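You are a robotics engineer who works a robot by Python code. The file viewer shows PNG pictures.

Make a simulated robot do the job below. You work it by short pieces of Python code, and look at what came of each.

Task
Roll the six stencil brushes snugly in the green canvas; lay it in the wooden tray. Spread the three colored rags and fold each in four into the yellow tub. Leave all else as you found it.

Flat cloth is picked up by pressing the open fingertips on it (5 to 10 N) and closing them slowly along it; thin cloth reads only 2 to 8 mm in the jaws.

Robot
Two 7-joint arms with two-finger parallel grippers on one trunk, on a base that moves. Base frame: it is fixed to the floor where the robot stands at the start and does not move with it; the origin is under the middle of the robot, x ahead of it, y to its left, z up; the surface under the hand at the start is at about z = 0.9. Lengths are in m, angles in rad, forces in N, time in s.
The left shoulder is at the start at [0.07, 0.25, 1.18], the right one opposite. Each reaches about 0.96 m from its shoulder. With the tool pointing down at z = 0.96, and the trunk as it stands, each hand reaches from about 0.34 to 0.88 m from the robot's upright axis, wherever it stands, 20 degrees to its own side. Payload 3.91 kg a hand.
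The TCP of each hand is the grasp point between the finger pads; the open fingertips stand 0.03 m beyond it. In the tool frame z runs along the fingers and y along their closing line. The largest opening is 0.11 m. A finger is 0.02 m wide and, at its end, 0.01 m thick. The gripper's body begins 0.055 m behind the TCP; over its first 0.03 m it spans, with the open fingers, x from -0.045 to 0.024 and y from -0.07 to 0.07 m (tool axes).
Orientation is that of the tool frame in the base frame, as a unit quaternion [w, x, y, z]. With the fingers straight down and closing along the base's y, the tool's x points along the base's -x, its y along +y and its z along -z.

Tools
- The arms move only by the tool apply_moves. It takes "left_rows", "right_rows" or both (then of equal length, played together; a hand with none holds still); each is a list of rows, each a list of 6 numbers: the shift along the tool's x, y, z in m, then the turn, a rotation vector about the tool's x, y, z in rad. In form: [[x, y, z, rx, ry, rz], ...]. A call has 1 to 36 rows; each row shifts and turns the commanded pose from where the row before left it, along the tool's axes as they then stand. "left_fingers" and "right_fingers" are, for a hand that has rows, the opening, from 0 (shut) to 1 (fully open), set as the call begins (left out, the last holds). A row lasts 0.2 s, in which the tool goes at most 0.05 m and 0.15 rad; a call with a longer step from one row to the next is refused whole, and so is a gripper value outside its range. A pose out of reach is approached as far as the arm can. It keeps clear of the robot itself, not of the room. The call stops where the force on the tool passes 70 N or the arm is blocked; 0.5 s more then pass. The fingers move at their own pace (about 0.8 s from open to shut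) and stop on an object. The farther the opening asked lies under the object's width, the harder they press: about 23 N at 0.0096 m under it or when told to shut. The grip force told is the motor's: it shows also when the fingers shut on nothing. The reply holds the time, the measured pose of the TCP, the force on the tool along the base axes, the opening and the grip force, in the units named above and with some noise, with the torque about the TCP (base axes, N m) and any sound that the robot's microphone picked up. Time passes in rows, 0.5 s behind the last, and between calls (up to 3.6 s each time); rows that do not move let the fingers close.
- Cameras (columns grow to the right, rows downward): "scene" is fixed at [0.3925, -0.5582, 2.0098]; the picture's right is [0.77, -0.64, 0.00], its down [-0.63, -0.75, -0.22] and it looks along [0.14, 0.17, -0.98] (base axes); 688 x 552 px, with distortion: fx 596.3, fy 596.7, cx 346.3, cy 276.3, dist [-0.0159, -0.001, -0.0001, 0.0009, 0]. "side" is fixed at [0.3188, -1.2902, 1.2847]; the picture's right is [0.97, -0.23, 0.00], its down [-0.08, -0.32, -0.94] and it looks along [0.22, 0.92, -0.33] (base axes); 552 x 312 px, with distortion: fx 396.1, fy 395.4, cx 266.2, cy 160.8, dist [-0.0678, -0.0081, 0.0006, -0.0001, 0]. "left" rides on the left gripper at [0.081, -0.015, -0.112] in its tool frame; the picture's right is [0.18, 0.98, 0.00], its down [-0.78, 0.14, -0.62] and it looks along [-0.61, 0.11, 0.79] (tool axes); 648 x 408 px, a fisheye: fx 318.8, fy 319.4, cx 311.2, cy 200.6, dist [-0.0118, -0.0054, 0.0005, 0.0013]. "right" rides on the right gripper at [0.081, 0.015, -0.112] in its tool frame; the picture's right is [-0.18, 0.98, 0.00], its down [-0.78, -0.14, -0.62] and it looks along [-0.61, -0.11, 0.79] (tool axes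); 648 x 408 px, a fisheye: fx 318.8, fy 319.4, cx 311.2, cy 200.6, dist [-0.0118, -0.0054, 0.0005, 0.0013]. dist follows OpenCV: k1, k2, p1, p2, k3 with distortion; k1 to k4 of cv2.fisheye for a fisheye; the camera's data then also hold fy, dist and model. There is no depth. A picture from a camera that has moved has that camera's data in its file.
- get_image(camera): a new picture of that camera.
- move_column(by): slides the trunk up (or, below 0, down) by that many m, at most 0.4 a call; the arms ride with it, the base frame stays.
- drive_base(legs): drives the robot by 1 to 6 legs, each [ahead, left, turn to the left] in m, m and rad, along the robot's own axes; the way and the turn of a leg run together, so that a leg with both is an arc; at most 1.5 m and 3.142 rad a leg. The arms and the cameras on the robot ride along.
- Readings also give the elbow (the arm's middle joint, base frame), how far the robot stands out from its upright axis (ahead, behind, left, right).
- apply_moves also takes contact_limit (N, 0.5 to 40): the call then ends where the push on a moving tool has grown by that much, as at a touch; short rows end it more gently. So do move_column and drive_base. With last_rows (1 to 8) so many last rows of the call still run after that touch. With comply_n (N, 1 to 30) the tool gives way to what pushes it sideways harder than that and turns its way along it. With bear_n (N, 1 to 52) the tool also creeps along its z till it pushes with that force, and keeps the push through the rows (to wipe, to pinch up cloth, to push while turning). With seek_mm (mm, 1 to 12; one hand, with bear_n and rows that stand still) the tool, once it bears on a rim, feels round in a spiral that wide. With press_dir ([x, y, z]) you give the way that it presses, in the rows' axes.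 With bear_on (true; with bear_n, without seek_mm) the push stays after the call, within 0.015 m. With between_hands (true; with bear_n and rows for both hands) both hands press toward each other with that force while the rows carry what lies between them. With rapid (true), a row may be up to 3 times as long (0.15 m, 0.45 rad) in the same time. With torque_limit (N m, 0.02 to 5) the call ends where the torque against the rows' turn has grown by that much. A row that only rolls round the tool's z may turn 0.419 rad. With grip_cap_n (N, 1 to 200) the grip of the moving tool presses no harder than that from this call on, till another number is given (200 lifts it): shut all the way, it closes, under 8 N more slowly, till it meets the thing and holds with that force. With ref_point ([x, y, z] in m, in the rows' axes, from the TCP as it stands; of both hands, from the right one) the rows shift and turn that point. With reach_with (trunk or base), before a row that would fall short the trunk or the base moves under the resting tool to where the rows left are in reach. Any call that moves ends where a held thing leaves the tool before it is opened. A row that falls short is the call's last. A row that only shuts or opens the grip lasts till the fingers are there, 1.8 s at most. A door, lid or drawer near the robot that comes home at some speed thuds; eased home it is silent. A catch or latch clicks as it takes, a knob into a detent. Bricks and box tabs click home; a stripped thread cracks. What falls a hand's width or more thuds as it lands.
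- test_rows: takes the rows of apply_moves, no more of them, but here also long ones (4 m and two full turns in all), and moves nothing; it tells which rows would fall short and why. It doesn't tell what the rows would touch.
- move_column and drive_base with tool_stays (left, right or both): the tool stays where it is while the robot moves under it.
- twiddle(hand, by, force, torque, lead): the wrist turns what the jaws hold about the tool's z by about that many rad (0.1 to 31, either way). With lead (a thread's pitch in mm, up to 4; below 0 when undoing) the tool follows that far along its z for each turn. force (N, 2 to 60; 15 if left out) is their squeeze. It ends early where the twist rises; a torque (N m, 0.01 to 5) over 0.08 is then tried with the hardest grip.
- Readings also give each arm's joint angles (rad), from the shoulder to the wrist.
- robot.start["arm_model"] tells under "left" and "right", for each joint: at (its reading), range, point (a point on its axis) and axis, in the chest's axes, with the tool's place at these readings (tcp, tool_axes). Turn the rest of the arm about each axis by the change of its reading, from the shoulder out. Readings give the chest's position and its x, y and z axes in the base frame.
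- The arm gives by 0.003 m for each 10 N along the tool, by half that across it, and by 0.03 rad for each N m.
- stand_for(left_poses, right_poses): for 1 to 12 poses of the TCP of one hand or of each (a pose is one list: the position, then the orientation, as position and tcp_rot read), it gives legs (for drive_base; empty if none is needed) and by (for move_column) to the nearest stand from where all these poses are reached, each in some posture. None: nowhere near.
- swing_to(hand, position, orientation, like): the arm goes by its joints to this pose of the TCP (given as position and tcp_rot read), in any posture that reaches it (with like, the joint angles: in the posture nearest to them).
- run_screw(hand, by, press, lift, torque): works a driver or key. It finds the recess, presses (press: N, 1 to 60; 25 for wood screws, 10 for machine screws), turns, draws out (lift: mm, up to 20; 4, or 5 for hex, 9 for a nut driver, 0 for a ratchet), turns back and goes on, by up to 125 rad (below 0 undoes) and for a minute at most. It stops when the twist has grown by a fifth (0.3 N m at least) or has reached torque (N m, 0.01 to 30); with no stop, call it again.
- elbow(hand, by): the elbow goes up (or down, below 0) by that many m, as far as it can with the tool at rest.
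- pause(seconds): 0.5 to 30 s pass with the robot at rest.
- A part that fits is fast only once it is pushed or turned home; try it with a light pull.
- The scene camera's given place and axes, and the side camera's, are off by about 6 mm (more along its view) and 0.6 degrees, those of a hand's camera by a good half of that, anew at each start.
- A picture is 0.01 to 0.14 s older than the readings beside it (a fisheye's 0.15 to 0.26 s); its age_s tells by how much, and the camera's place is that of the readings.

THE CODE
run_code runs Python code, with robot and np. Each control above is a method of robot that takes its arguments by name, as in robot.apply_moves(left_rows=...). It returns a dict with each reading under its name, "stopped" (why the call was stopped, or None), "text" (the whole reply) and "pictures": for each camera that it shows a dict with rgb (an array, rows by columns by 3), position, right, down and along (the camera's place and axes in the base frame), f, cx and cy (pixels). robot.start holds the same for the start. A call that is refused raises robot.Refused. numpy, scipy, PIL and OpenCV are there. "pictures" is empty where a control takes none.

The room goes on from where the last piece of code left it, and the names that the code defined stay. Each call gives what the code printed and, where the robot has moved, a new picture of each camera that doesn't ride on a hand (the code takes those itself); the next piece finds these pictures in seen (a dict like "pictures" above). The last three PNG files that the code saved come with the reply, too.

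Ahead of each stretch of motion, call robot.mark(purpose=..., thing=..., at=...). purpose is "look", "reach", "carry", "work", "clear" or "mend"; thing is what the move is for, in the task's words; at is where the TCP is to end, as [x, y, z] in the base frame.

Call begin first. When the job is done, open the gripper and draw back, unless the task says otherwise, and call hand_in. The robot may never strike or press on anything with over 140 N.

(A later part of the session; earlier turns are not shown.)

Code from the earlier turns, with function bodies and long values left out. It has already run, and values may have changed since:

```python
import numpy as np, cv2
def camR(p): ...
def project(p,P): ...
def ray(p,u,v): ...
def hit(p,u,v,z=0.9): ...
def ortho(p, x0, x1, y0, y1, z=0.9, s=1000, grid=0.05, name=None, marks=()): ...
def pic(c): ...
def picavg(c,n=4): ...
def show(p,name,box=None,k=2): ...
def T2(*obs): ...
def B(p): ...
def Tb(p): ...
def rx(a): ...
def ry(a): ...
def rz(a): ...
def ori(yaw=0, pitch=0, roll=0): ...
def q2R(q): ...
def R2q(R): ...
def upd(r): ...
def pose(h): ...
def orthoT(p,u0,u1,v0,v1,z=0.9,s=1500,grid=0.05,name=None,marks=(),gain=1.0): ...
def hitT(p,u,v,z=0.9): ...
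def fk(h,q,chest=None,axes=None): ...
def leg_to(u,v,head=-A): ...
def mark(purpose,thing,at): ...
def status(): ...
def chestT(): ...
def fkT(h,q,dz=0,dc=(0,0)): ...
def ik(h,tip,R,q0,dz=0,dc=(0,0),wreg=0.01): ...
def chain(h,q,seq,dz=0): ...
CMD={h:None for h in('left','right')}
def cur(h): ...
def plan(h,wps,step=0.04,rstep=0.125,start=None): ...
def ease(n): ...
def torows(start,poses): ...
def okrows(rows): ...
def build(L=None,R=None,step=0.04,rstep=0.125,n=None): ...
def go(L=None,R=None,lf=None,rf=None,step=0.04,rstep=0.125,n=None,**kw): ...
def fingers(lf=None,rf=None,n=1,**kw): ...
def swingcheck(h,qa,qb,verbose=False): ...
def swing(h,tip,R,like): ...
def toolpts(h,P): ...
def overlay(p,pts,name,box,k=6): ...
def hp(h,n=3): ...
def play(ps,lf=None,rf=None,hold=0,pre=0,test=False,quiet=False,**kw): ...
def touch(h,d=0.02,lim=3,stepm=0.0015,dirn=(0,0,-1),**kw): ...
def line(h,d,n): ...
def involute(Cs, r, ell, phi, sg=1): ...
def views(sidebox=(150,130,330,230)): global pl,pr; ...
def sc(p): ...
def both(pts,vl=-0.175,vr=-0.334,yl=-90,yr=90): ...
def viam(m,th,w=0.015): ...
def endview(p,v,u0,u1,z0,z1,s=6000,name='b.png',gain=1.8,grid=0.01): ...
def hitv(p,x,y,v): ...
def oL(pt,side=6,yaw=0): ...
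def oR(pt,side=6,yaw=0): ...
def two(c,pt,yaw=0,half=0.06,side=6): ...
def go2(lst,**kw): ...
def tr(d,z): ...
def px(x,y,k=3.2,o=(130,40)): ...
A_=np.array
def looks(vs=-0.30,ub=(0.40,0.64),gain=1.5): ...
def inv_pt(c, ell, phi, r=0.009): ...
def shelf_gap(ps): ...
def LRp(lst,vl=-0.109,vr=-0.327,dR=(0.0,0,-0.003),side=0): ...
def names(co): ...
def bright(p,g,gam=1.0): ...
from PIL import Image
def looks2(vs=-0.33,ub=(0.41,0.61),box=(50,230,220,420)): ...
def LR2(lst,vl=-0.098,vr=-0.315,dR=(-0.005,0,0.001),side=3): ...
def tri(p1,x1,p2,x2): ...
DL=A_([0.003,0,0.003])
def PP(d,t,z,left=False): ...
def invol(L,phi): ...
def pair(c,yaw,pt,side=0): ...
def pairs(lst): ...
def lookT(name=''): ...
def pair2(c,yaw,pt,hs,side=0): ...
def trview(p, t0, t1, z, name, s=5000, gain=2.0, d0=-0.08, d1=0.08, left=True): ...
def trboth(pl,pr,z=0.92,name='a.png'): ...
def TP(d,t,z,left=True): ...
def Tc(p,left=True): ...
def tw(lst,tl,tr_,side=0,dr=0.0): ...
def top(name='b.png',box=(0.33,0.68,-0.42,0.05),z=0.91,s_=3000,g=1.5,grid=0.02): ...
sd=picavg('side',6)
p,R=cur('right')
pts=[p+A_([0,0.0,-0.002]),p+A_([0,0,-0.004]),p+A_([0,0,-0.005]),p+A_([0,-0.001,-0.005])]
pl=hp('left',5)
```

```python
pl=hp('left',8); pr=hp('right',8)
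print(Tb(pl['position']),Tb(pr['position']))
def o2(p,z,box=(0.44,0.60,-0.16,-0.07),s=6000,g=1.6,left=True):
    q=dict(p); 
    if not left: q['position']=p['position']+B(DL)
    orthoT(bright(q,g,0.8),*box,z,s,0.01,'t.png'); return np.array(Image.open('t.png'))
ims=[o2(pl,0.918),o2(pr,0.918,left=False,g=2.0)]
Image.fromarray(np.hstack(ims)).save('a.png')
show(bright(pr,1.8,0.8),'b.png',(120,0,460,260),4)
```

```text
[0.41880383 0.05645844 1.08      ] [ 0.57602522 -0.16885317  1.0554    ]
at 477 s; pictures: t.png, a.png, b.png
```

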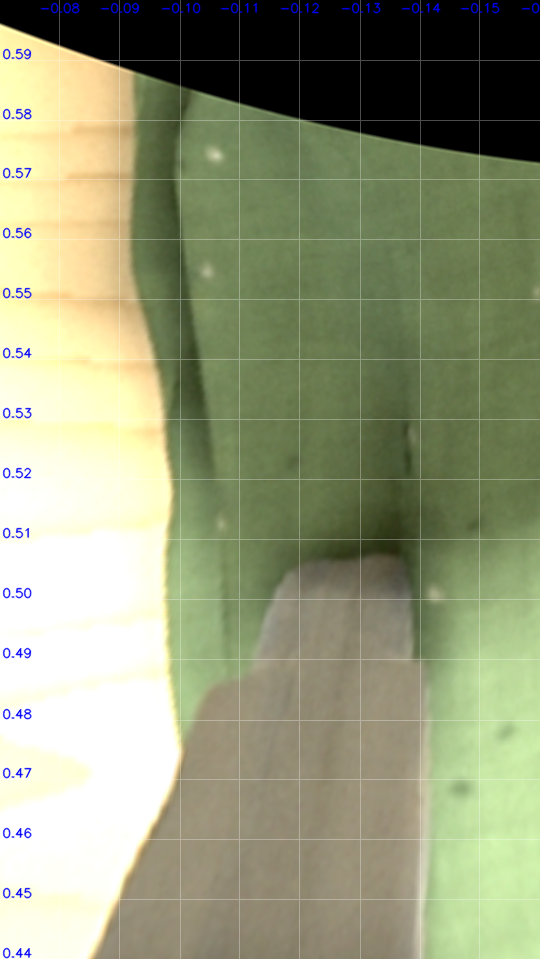

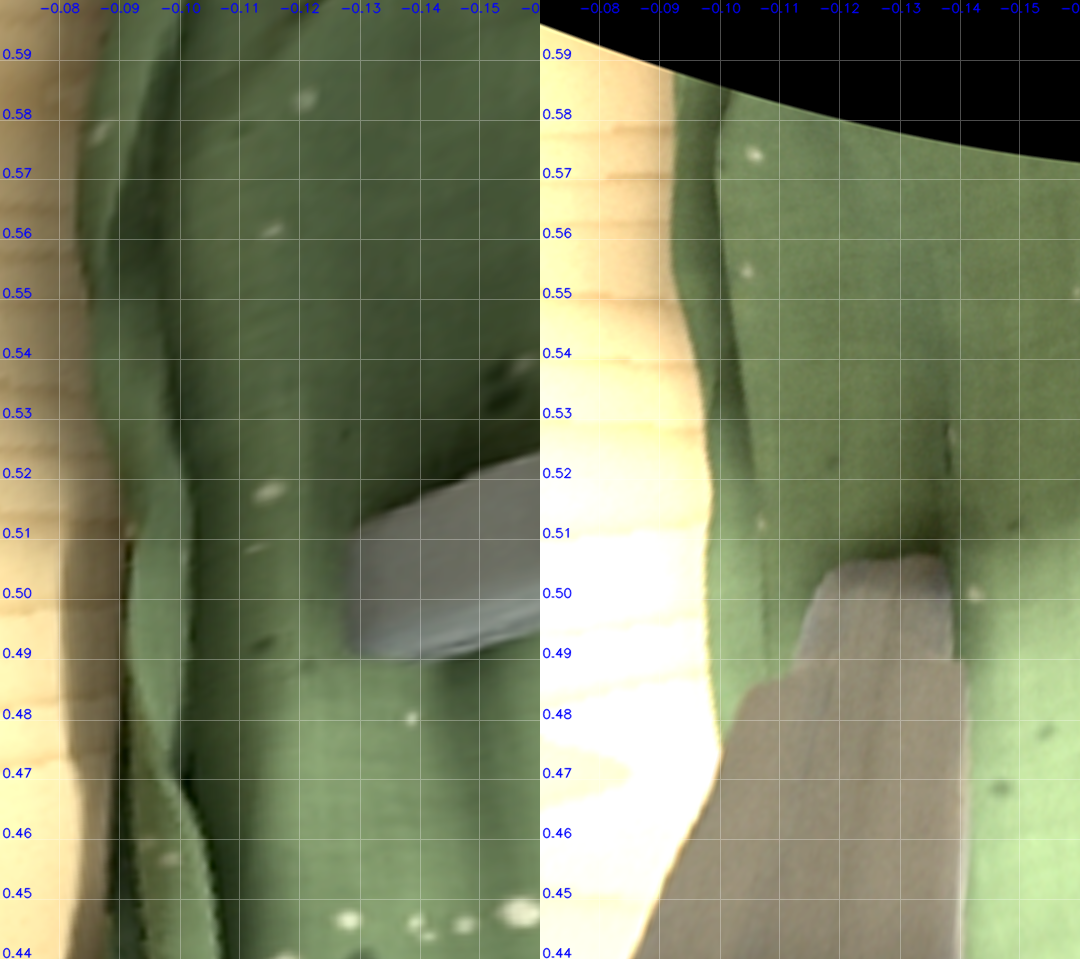

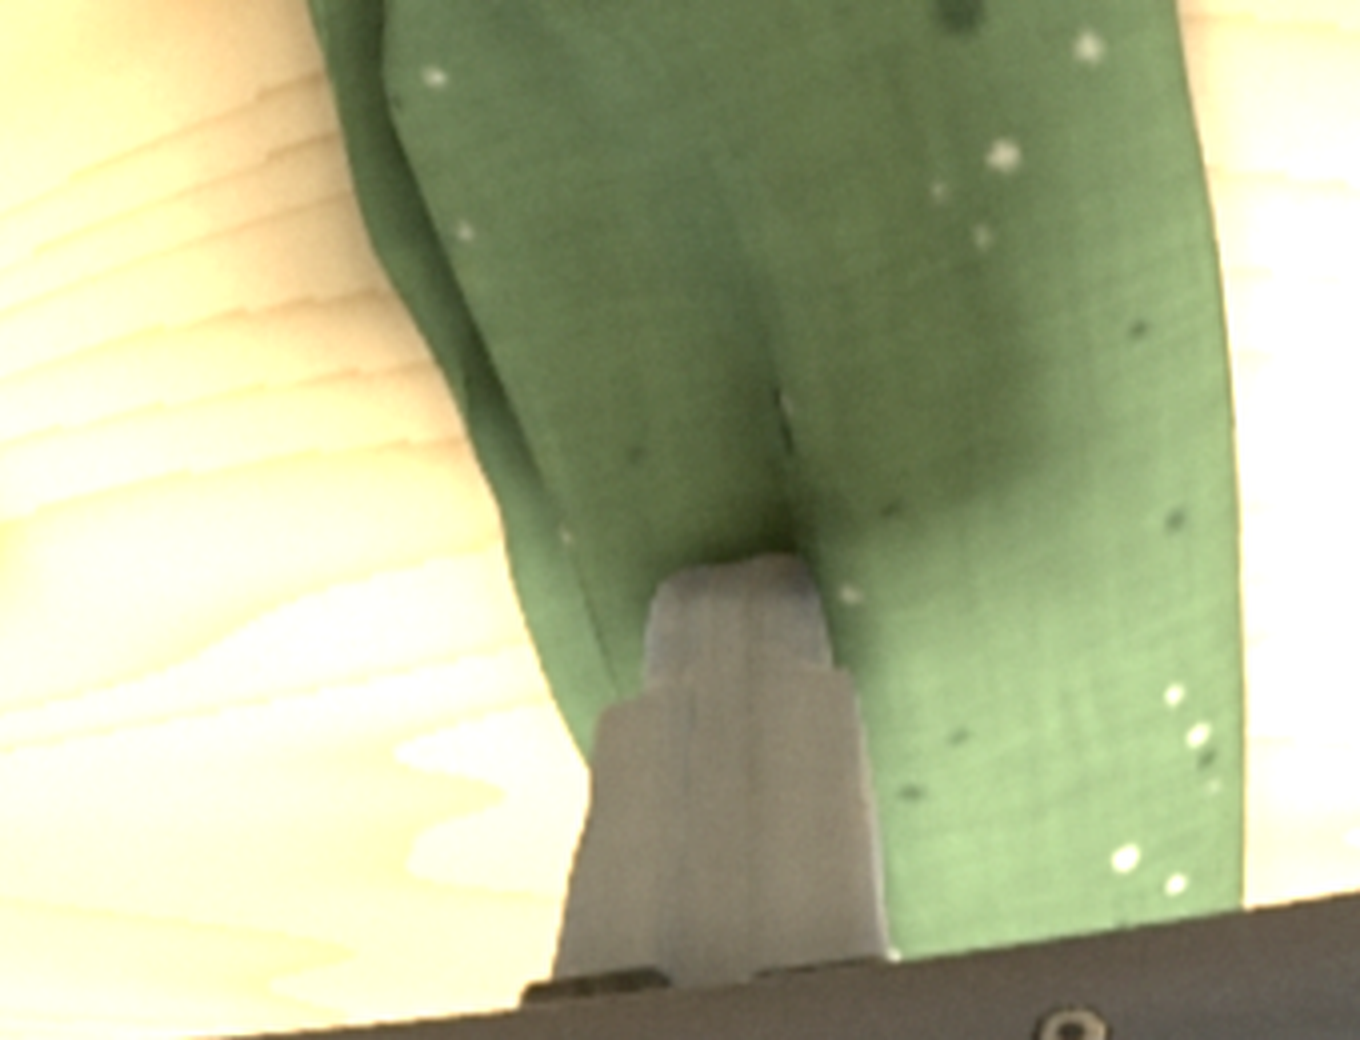

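```python
CMD['right']=None
mark('reach','green canvas (tail edge)',(0.50,-0.088,0.957))
go(R=[((0.495,-0.135,0.94),oR(-14,0,90)),((0.497,-0.22,0.965),oR(-22,0,90)),((0.50,-0.36,0.965),oR(-28,0,90))],
   L=[((0.50,0.005,0.947),oL(23,0,90)),((0.50,-0.04,0.947),oL(14,0,90)),((0.50,-0.088,0.928),oL(4,0,90))],lf=0.026,rf=0.024,step=0.03)
pl=hp('left',8); show(bright(pl,1.6,0.8),'a.png',(220,40,400,230),6)
Image.fromarray(np.hstack([o2(pl,0.917,(0.44,0.56,-0.14,-0.05),7000),o2(pl,0.905,(0.44,0.56,-0.14,-0.05),7000)])).save('c.png')
s=top('b.png',(0.35,0.66,-0.3,0.0),0.915)
print(Tb(pl['position']))
```

```text
left tip [ 0.5005 -0.0884  0.9282] err [ 0.5 -0.4  0.2] [-0.2 -0.1  0. ] F [-0.5 -0.2  0.3] w 0.027 gf 0.1
right tip [ 0.4995 -0.3603  0.9637] err [-0.5 -0.3 -1.3] [-0.4 -0.3 -0.2] F [0.4 0.2 0.3] w 0.024 gf 0.0
[ 0.41885013 -0.09309355  1.071     ]
at 480 s; pictures: scene, side, t.png, c.png, b.png
```

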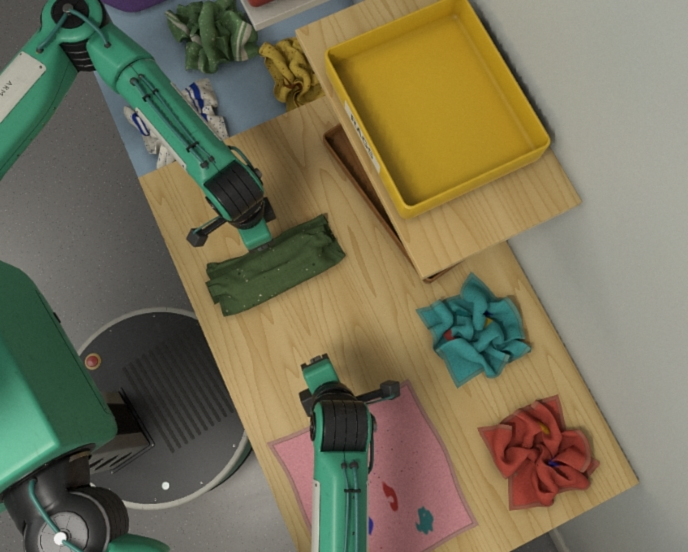

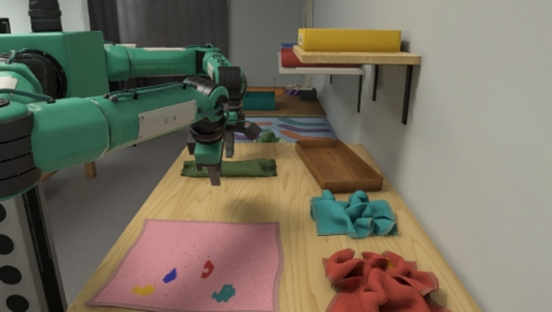

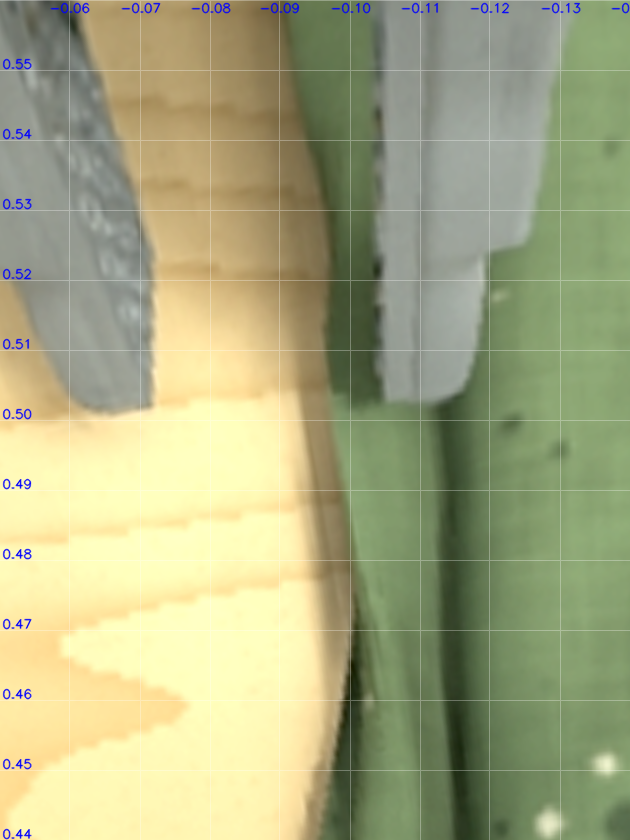

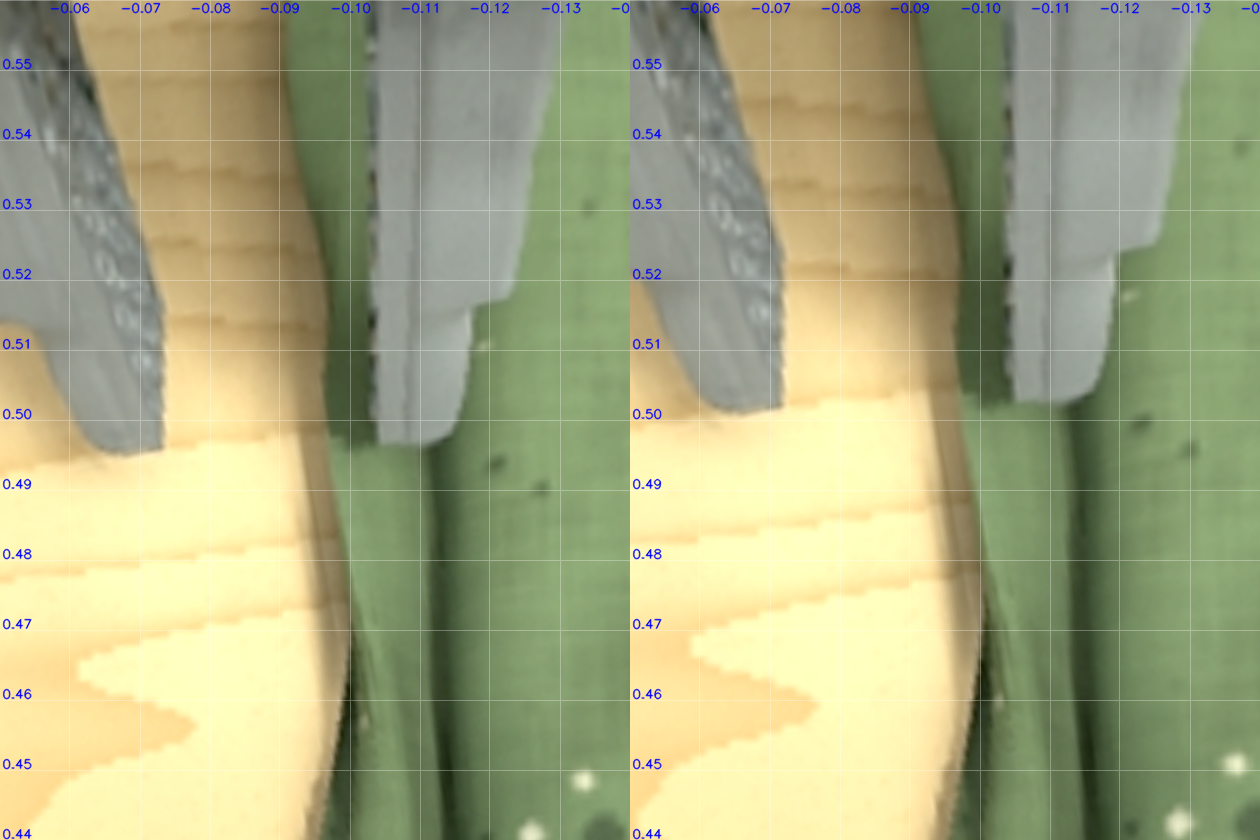

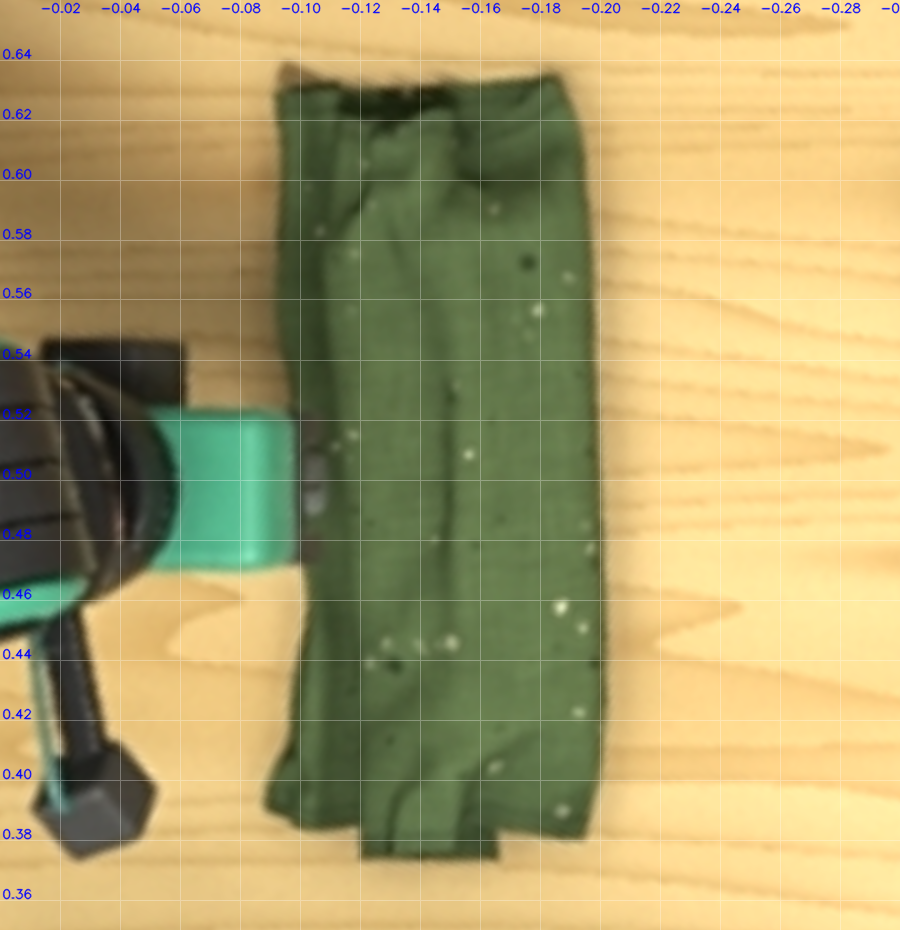

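```python
go(L=[((0.50,-0.0885,0.916),oL(4,0,90)),((0.50,-0.0895,0.9075),oL(4,0,90))],step=0.007)
play({'left':[cur('left')]*3},bear_n=4)
pl=hp('left',8); show(bright(pl,1.6,0.8),'a.png',(220,40,400,230),6)
```

```text
left tip [ 0.4994 -0.089   0.9074] err [-0.6  0.5 -0.1] [ 0.4 -0.1  0. ] F [-0.3 -0.1  0.4] w 0.027 gf 0.1
left tip [ 0.4998 -0.0897  0.9046] err [ 0.5 -0.7 -2.8] [ 0.  -0.1  0. ] F [-0.4  0.2  2.3] w 0.027 gf 0.0
at 482 s; pictures: scene, side, a.png
```

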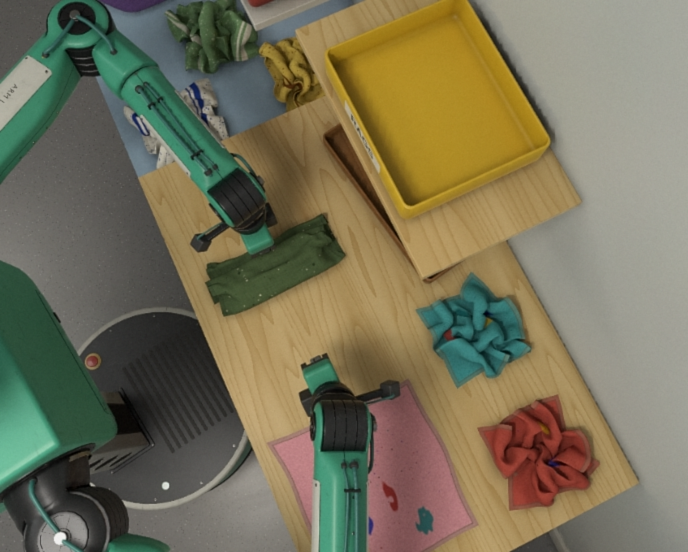

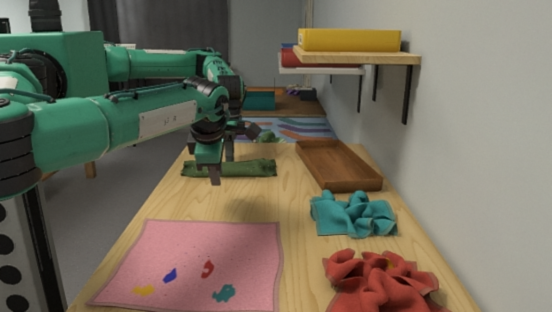

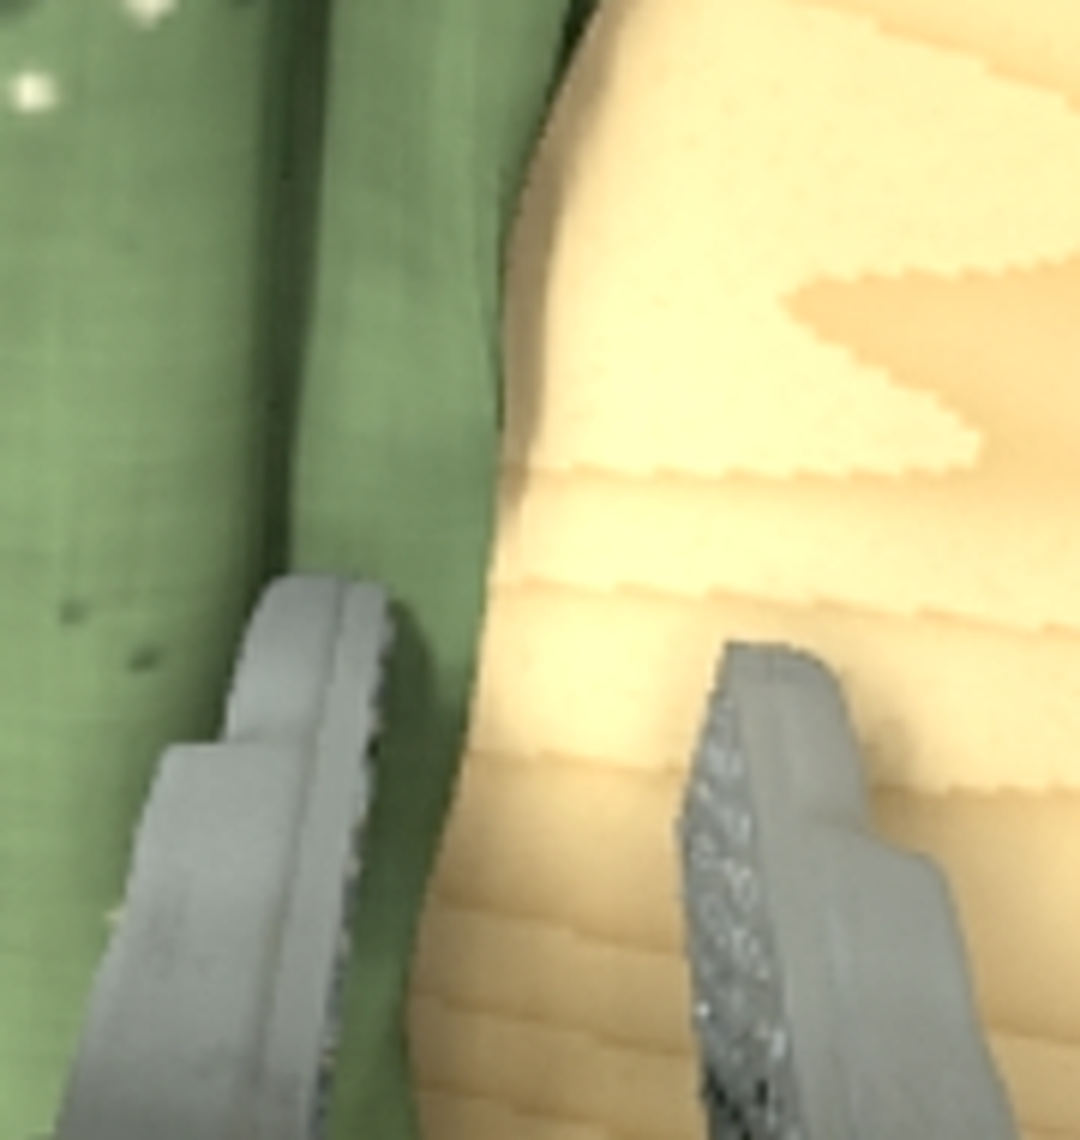

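```python
play({'left':line('left',(0,-0.012,0),10)},lf=0,bear_n=5,grip_cap_n=7.8,hold=2)
pl=hp('left',8); show(bright(pl,1.6,0.8),'a.png',(240,80,380,230),6)
```

```text
left tip [ 0.4995 -0.101   0.9051] err [-0.3  0.8  0.5] [-0.3  0.2 -0.1] F [-0.3  0.9  4.8] w 0.0 gf 18.0
at 485 s; pictures: scene, side, a.png
```

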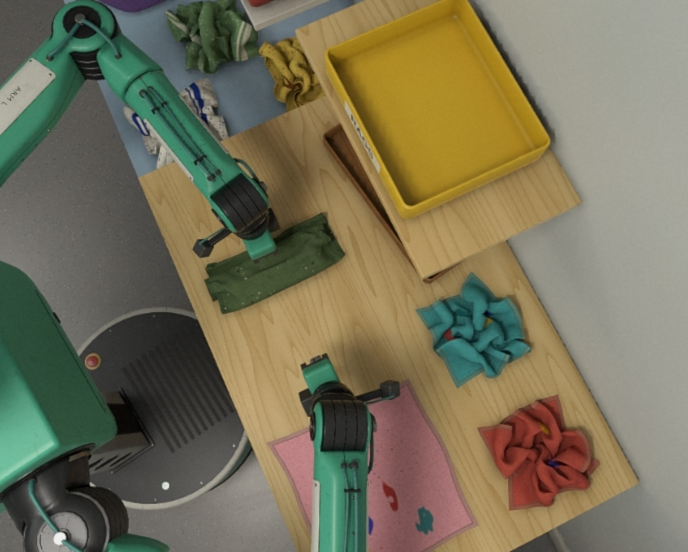

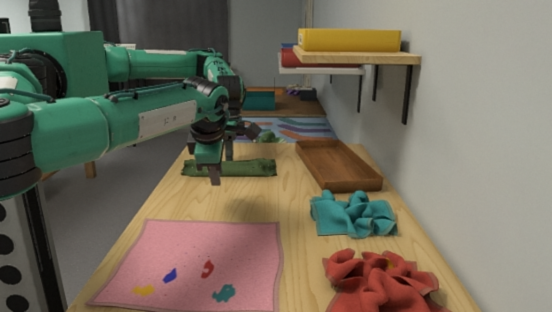

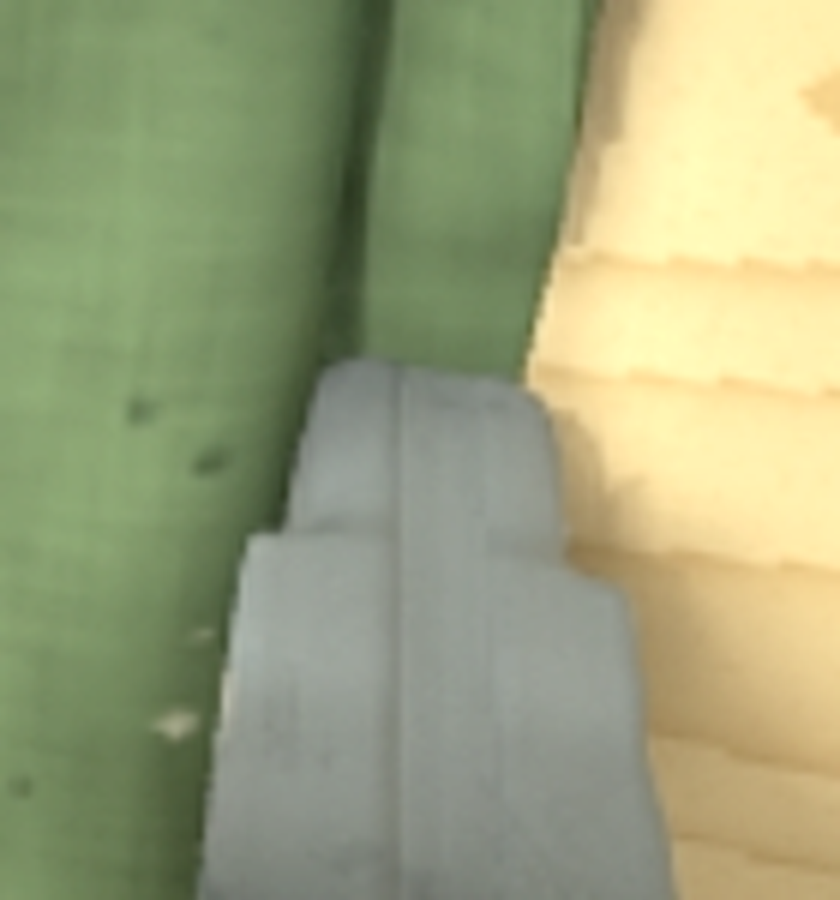

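```python
mark('mend','green canvas (draw the tail out)',(0.50,-0.101,0.935))
play({'left':[cur('left')]*3},bear_n=8)
play({'left':[cur('left')]*3},lf=0.027,bear_n=8)
pl=hp('left',8); show(bright(pl,1.6,0.8),'a.png',(200,30,400,230),5)
s=top('b.png',(0.35,0.66,-0.3,0.0),0.915)
```

```text
left tip [ 0.4995 -0.101   0.9049] err [-0.   0.  -0.2] [ 0.  -0.  -0.1] F [-0.7  1.6  7.3] w 0.0 gf 18.4
left tip [ 0.4999 -0.1009  0.904 ] err [ 0.4  0.  -0.9] [ 0.1 -0.1  0.1] F [-0.2  2.9  7.6] w 0.027 gf 0.3
at 486 s; pictures: scene, side, a.png, b.png
```

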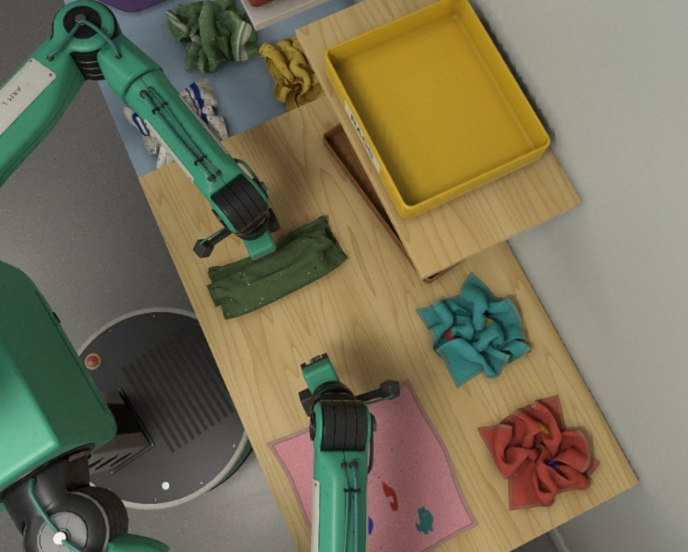

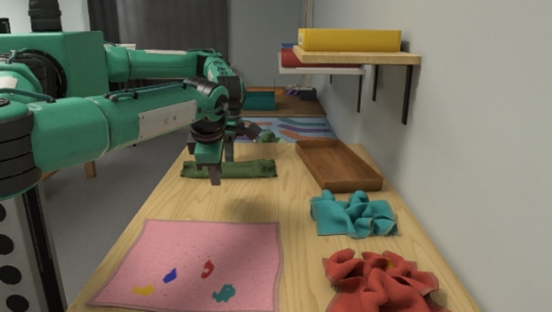

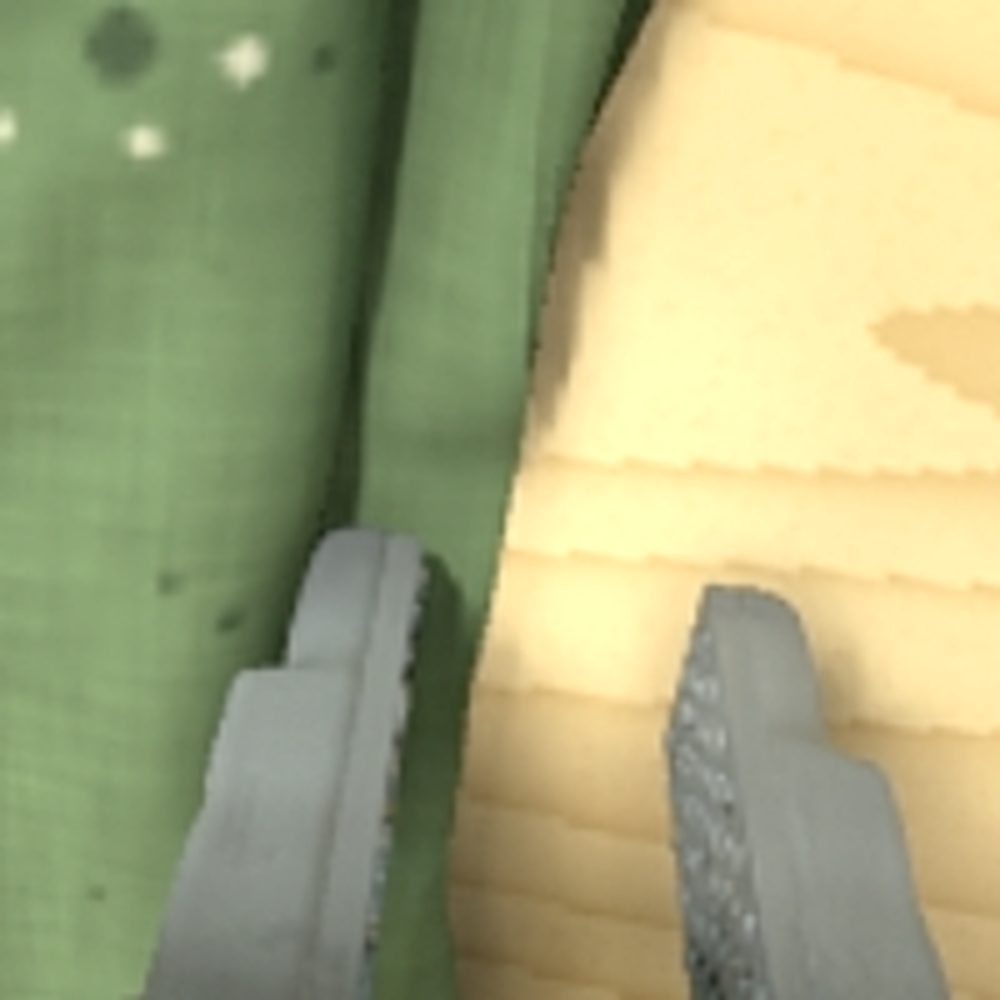

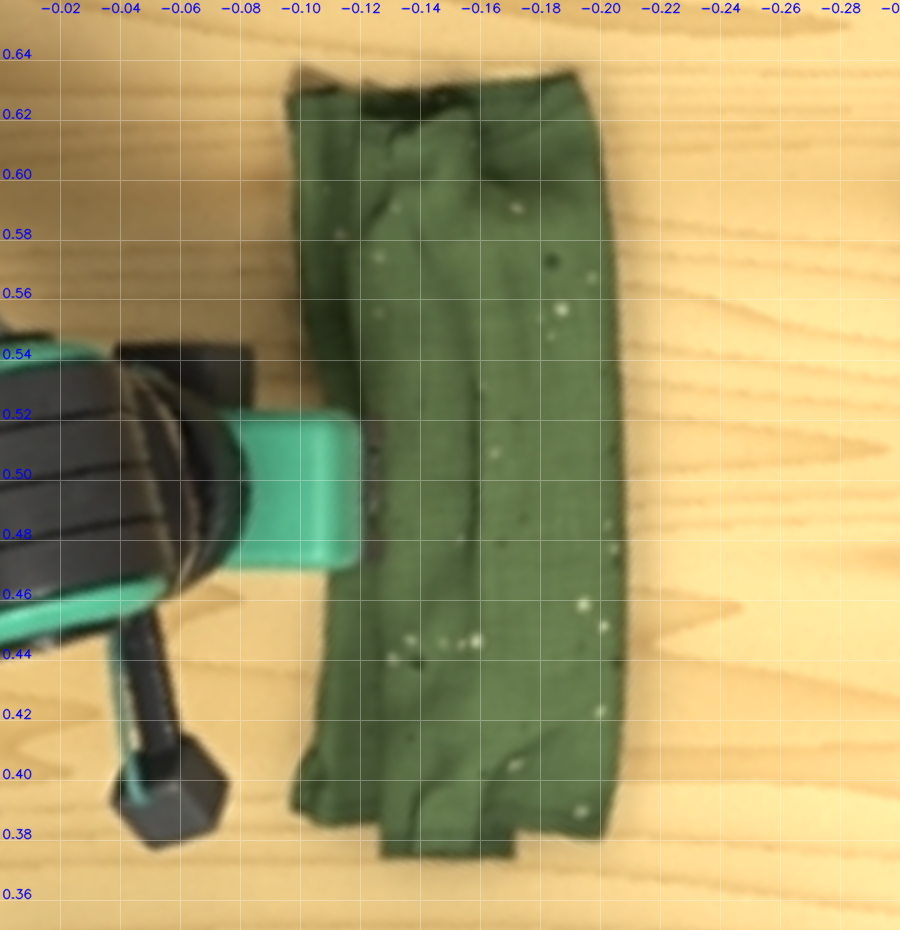

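```python
CMD['left']=None
mark('mend','green canvas (tail edge)',(0.50,-0.108,0.938))
go(L=[((0.50,-0.1025,0.9075),oL(8,0,90)),((0.50,-0.1055,0.9078),oL(14,0,90))],lf=0.021,step=0.004,rstep=0.06)
pl=hp('left',8); show(bright(pl,1.6,0.8),'a.png',(220,50,380,230),6)
```

```text
left tip [ 0.5003 -0.1037  0.9076] err [ 0.3  1.8 -0.2] [ 0.1 -0.2  0.3] F [0.9 4.4 8.3] w 0.0219 gf 1.5
at 488 s; pictures: scene, side, a.png
```

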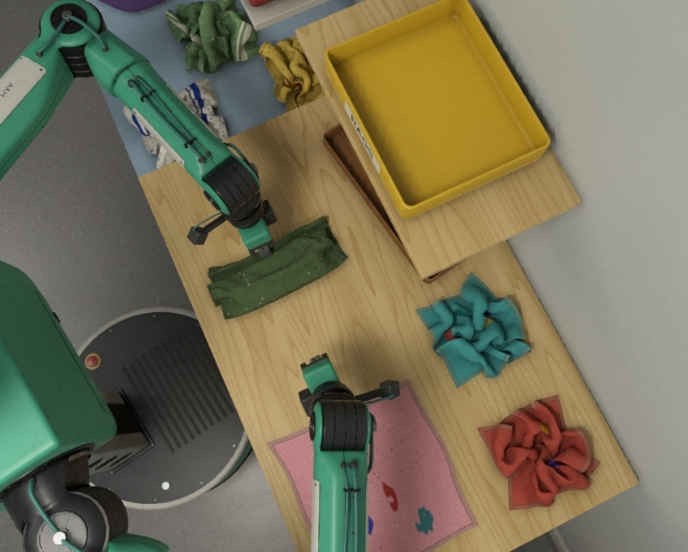

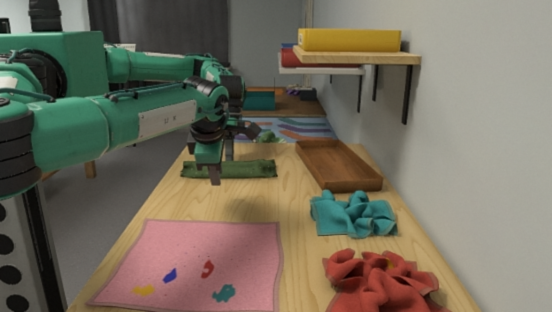

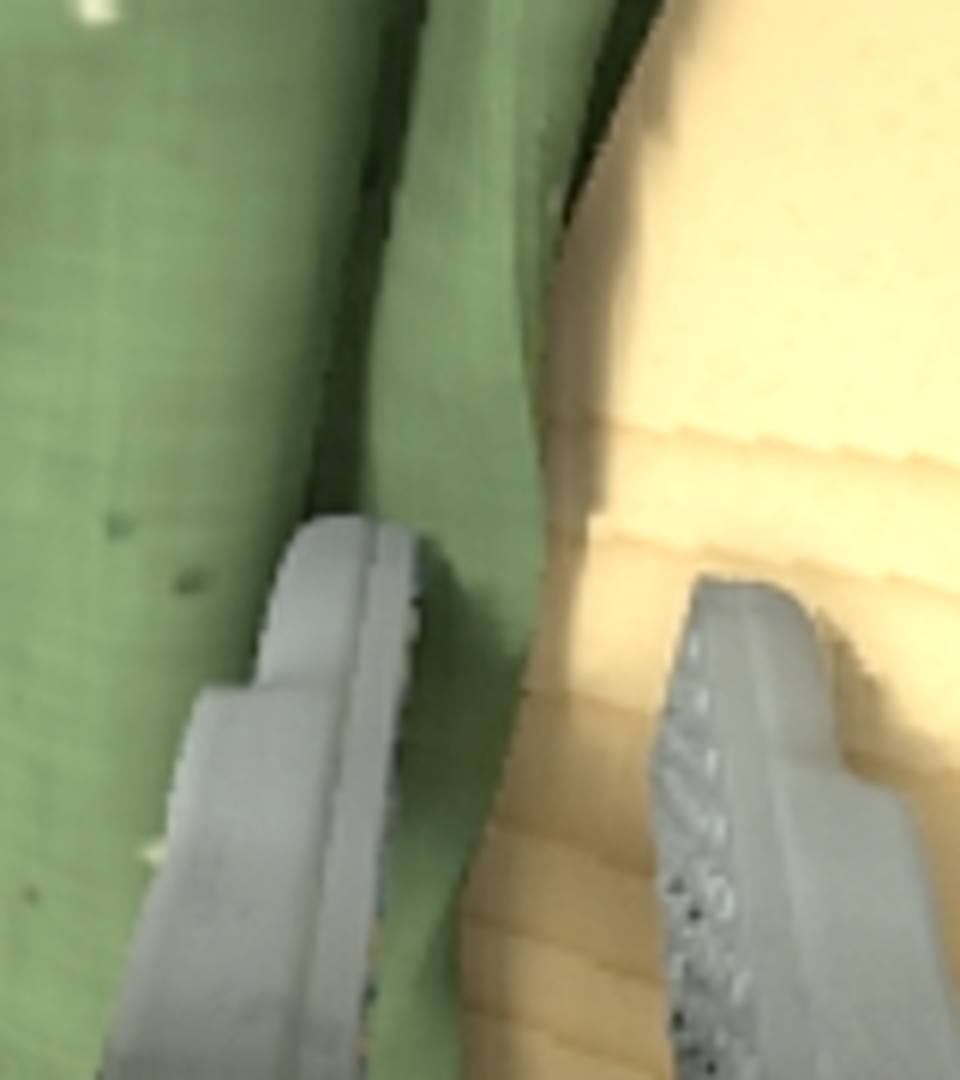

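```python
play({'left':line('left',(0,-0.011,0.0008),7)},lf=0,grip_cap_n=7.8,hold=3)
pl=hp('left',8); show(bright(pl,1.6,0.8),'a.png',(220,50,380,230),6)
```

```text
left tip [ 0.5003 -0.1173  0.9078] err [ 0.1 -2.5 -0.6] [-0.3  0.2 -0. ] F [-0.8  1.4  5.8] w 0.0021 gf 6.9
at 490 s; pictures: scene, side, a.png
```

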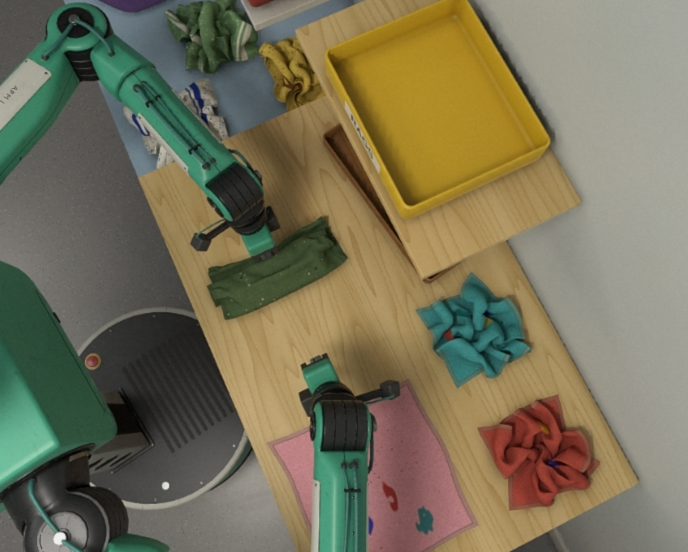

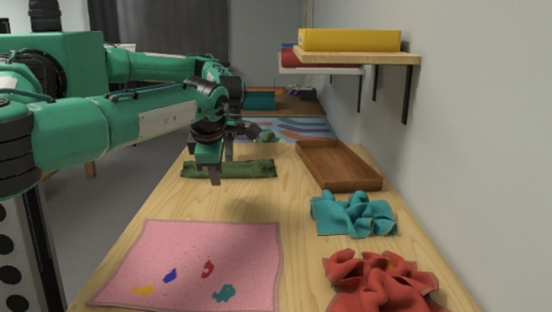

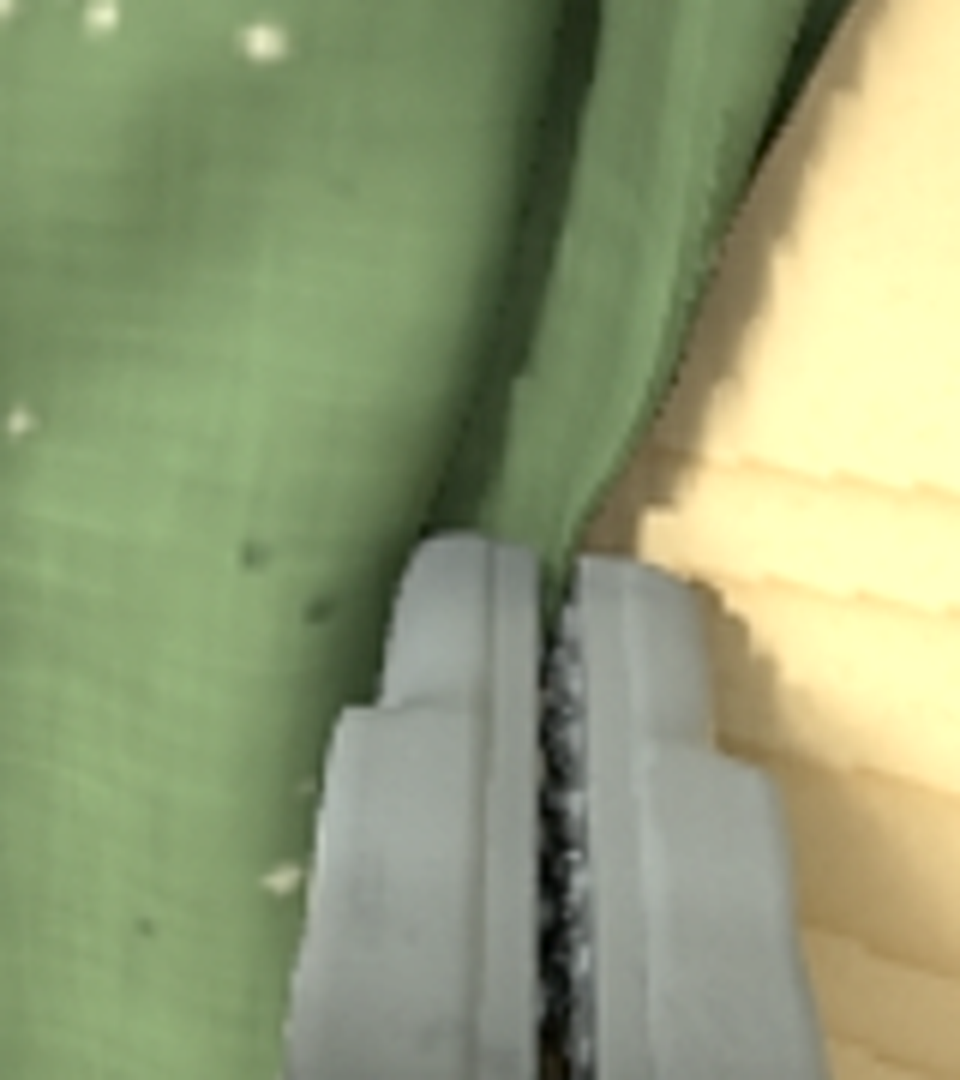

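```python
CMD['left']=None
mark('work','green canvas (lift the tail to unroll it)',(0.50,-0.145,1.015))
go(L=[((0.50,-0.115,0.925),oL(16,0,90)),((0.50,-0.125,0.955),oL(22,0,90)),((0.50,-0.148,0.99),oL(28,0,90))],lf=0,grip_cap_n=200,step=0.009)
pl=hp('left',6); show(bright(pl,1.6,0.8),'a.png',(120,0,420,240),4)
s=top('b.png',(0.35,0.66,-0.36,-0.04),0.915)
sd=picavg('side',6); show(bright(sd,1.5,0.8),'c.png',(160,100,300,195),9)
```

```text
left tip [ 0.4992 -0.1486  0.9881] err [-0.8 -0.6 -1.9] [ 0.3  0.2 -0.1] F [-0.2 -0.5 -0.3] w 0.0019 gf 23.2
at 493 s; pictures: scene, side, a.png, b.png, c.png
```

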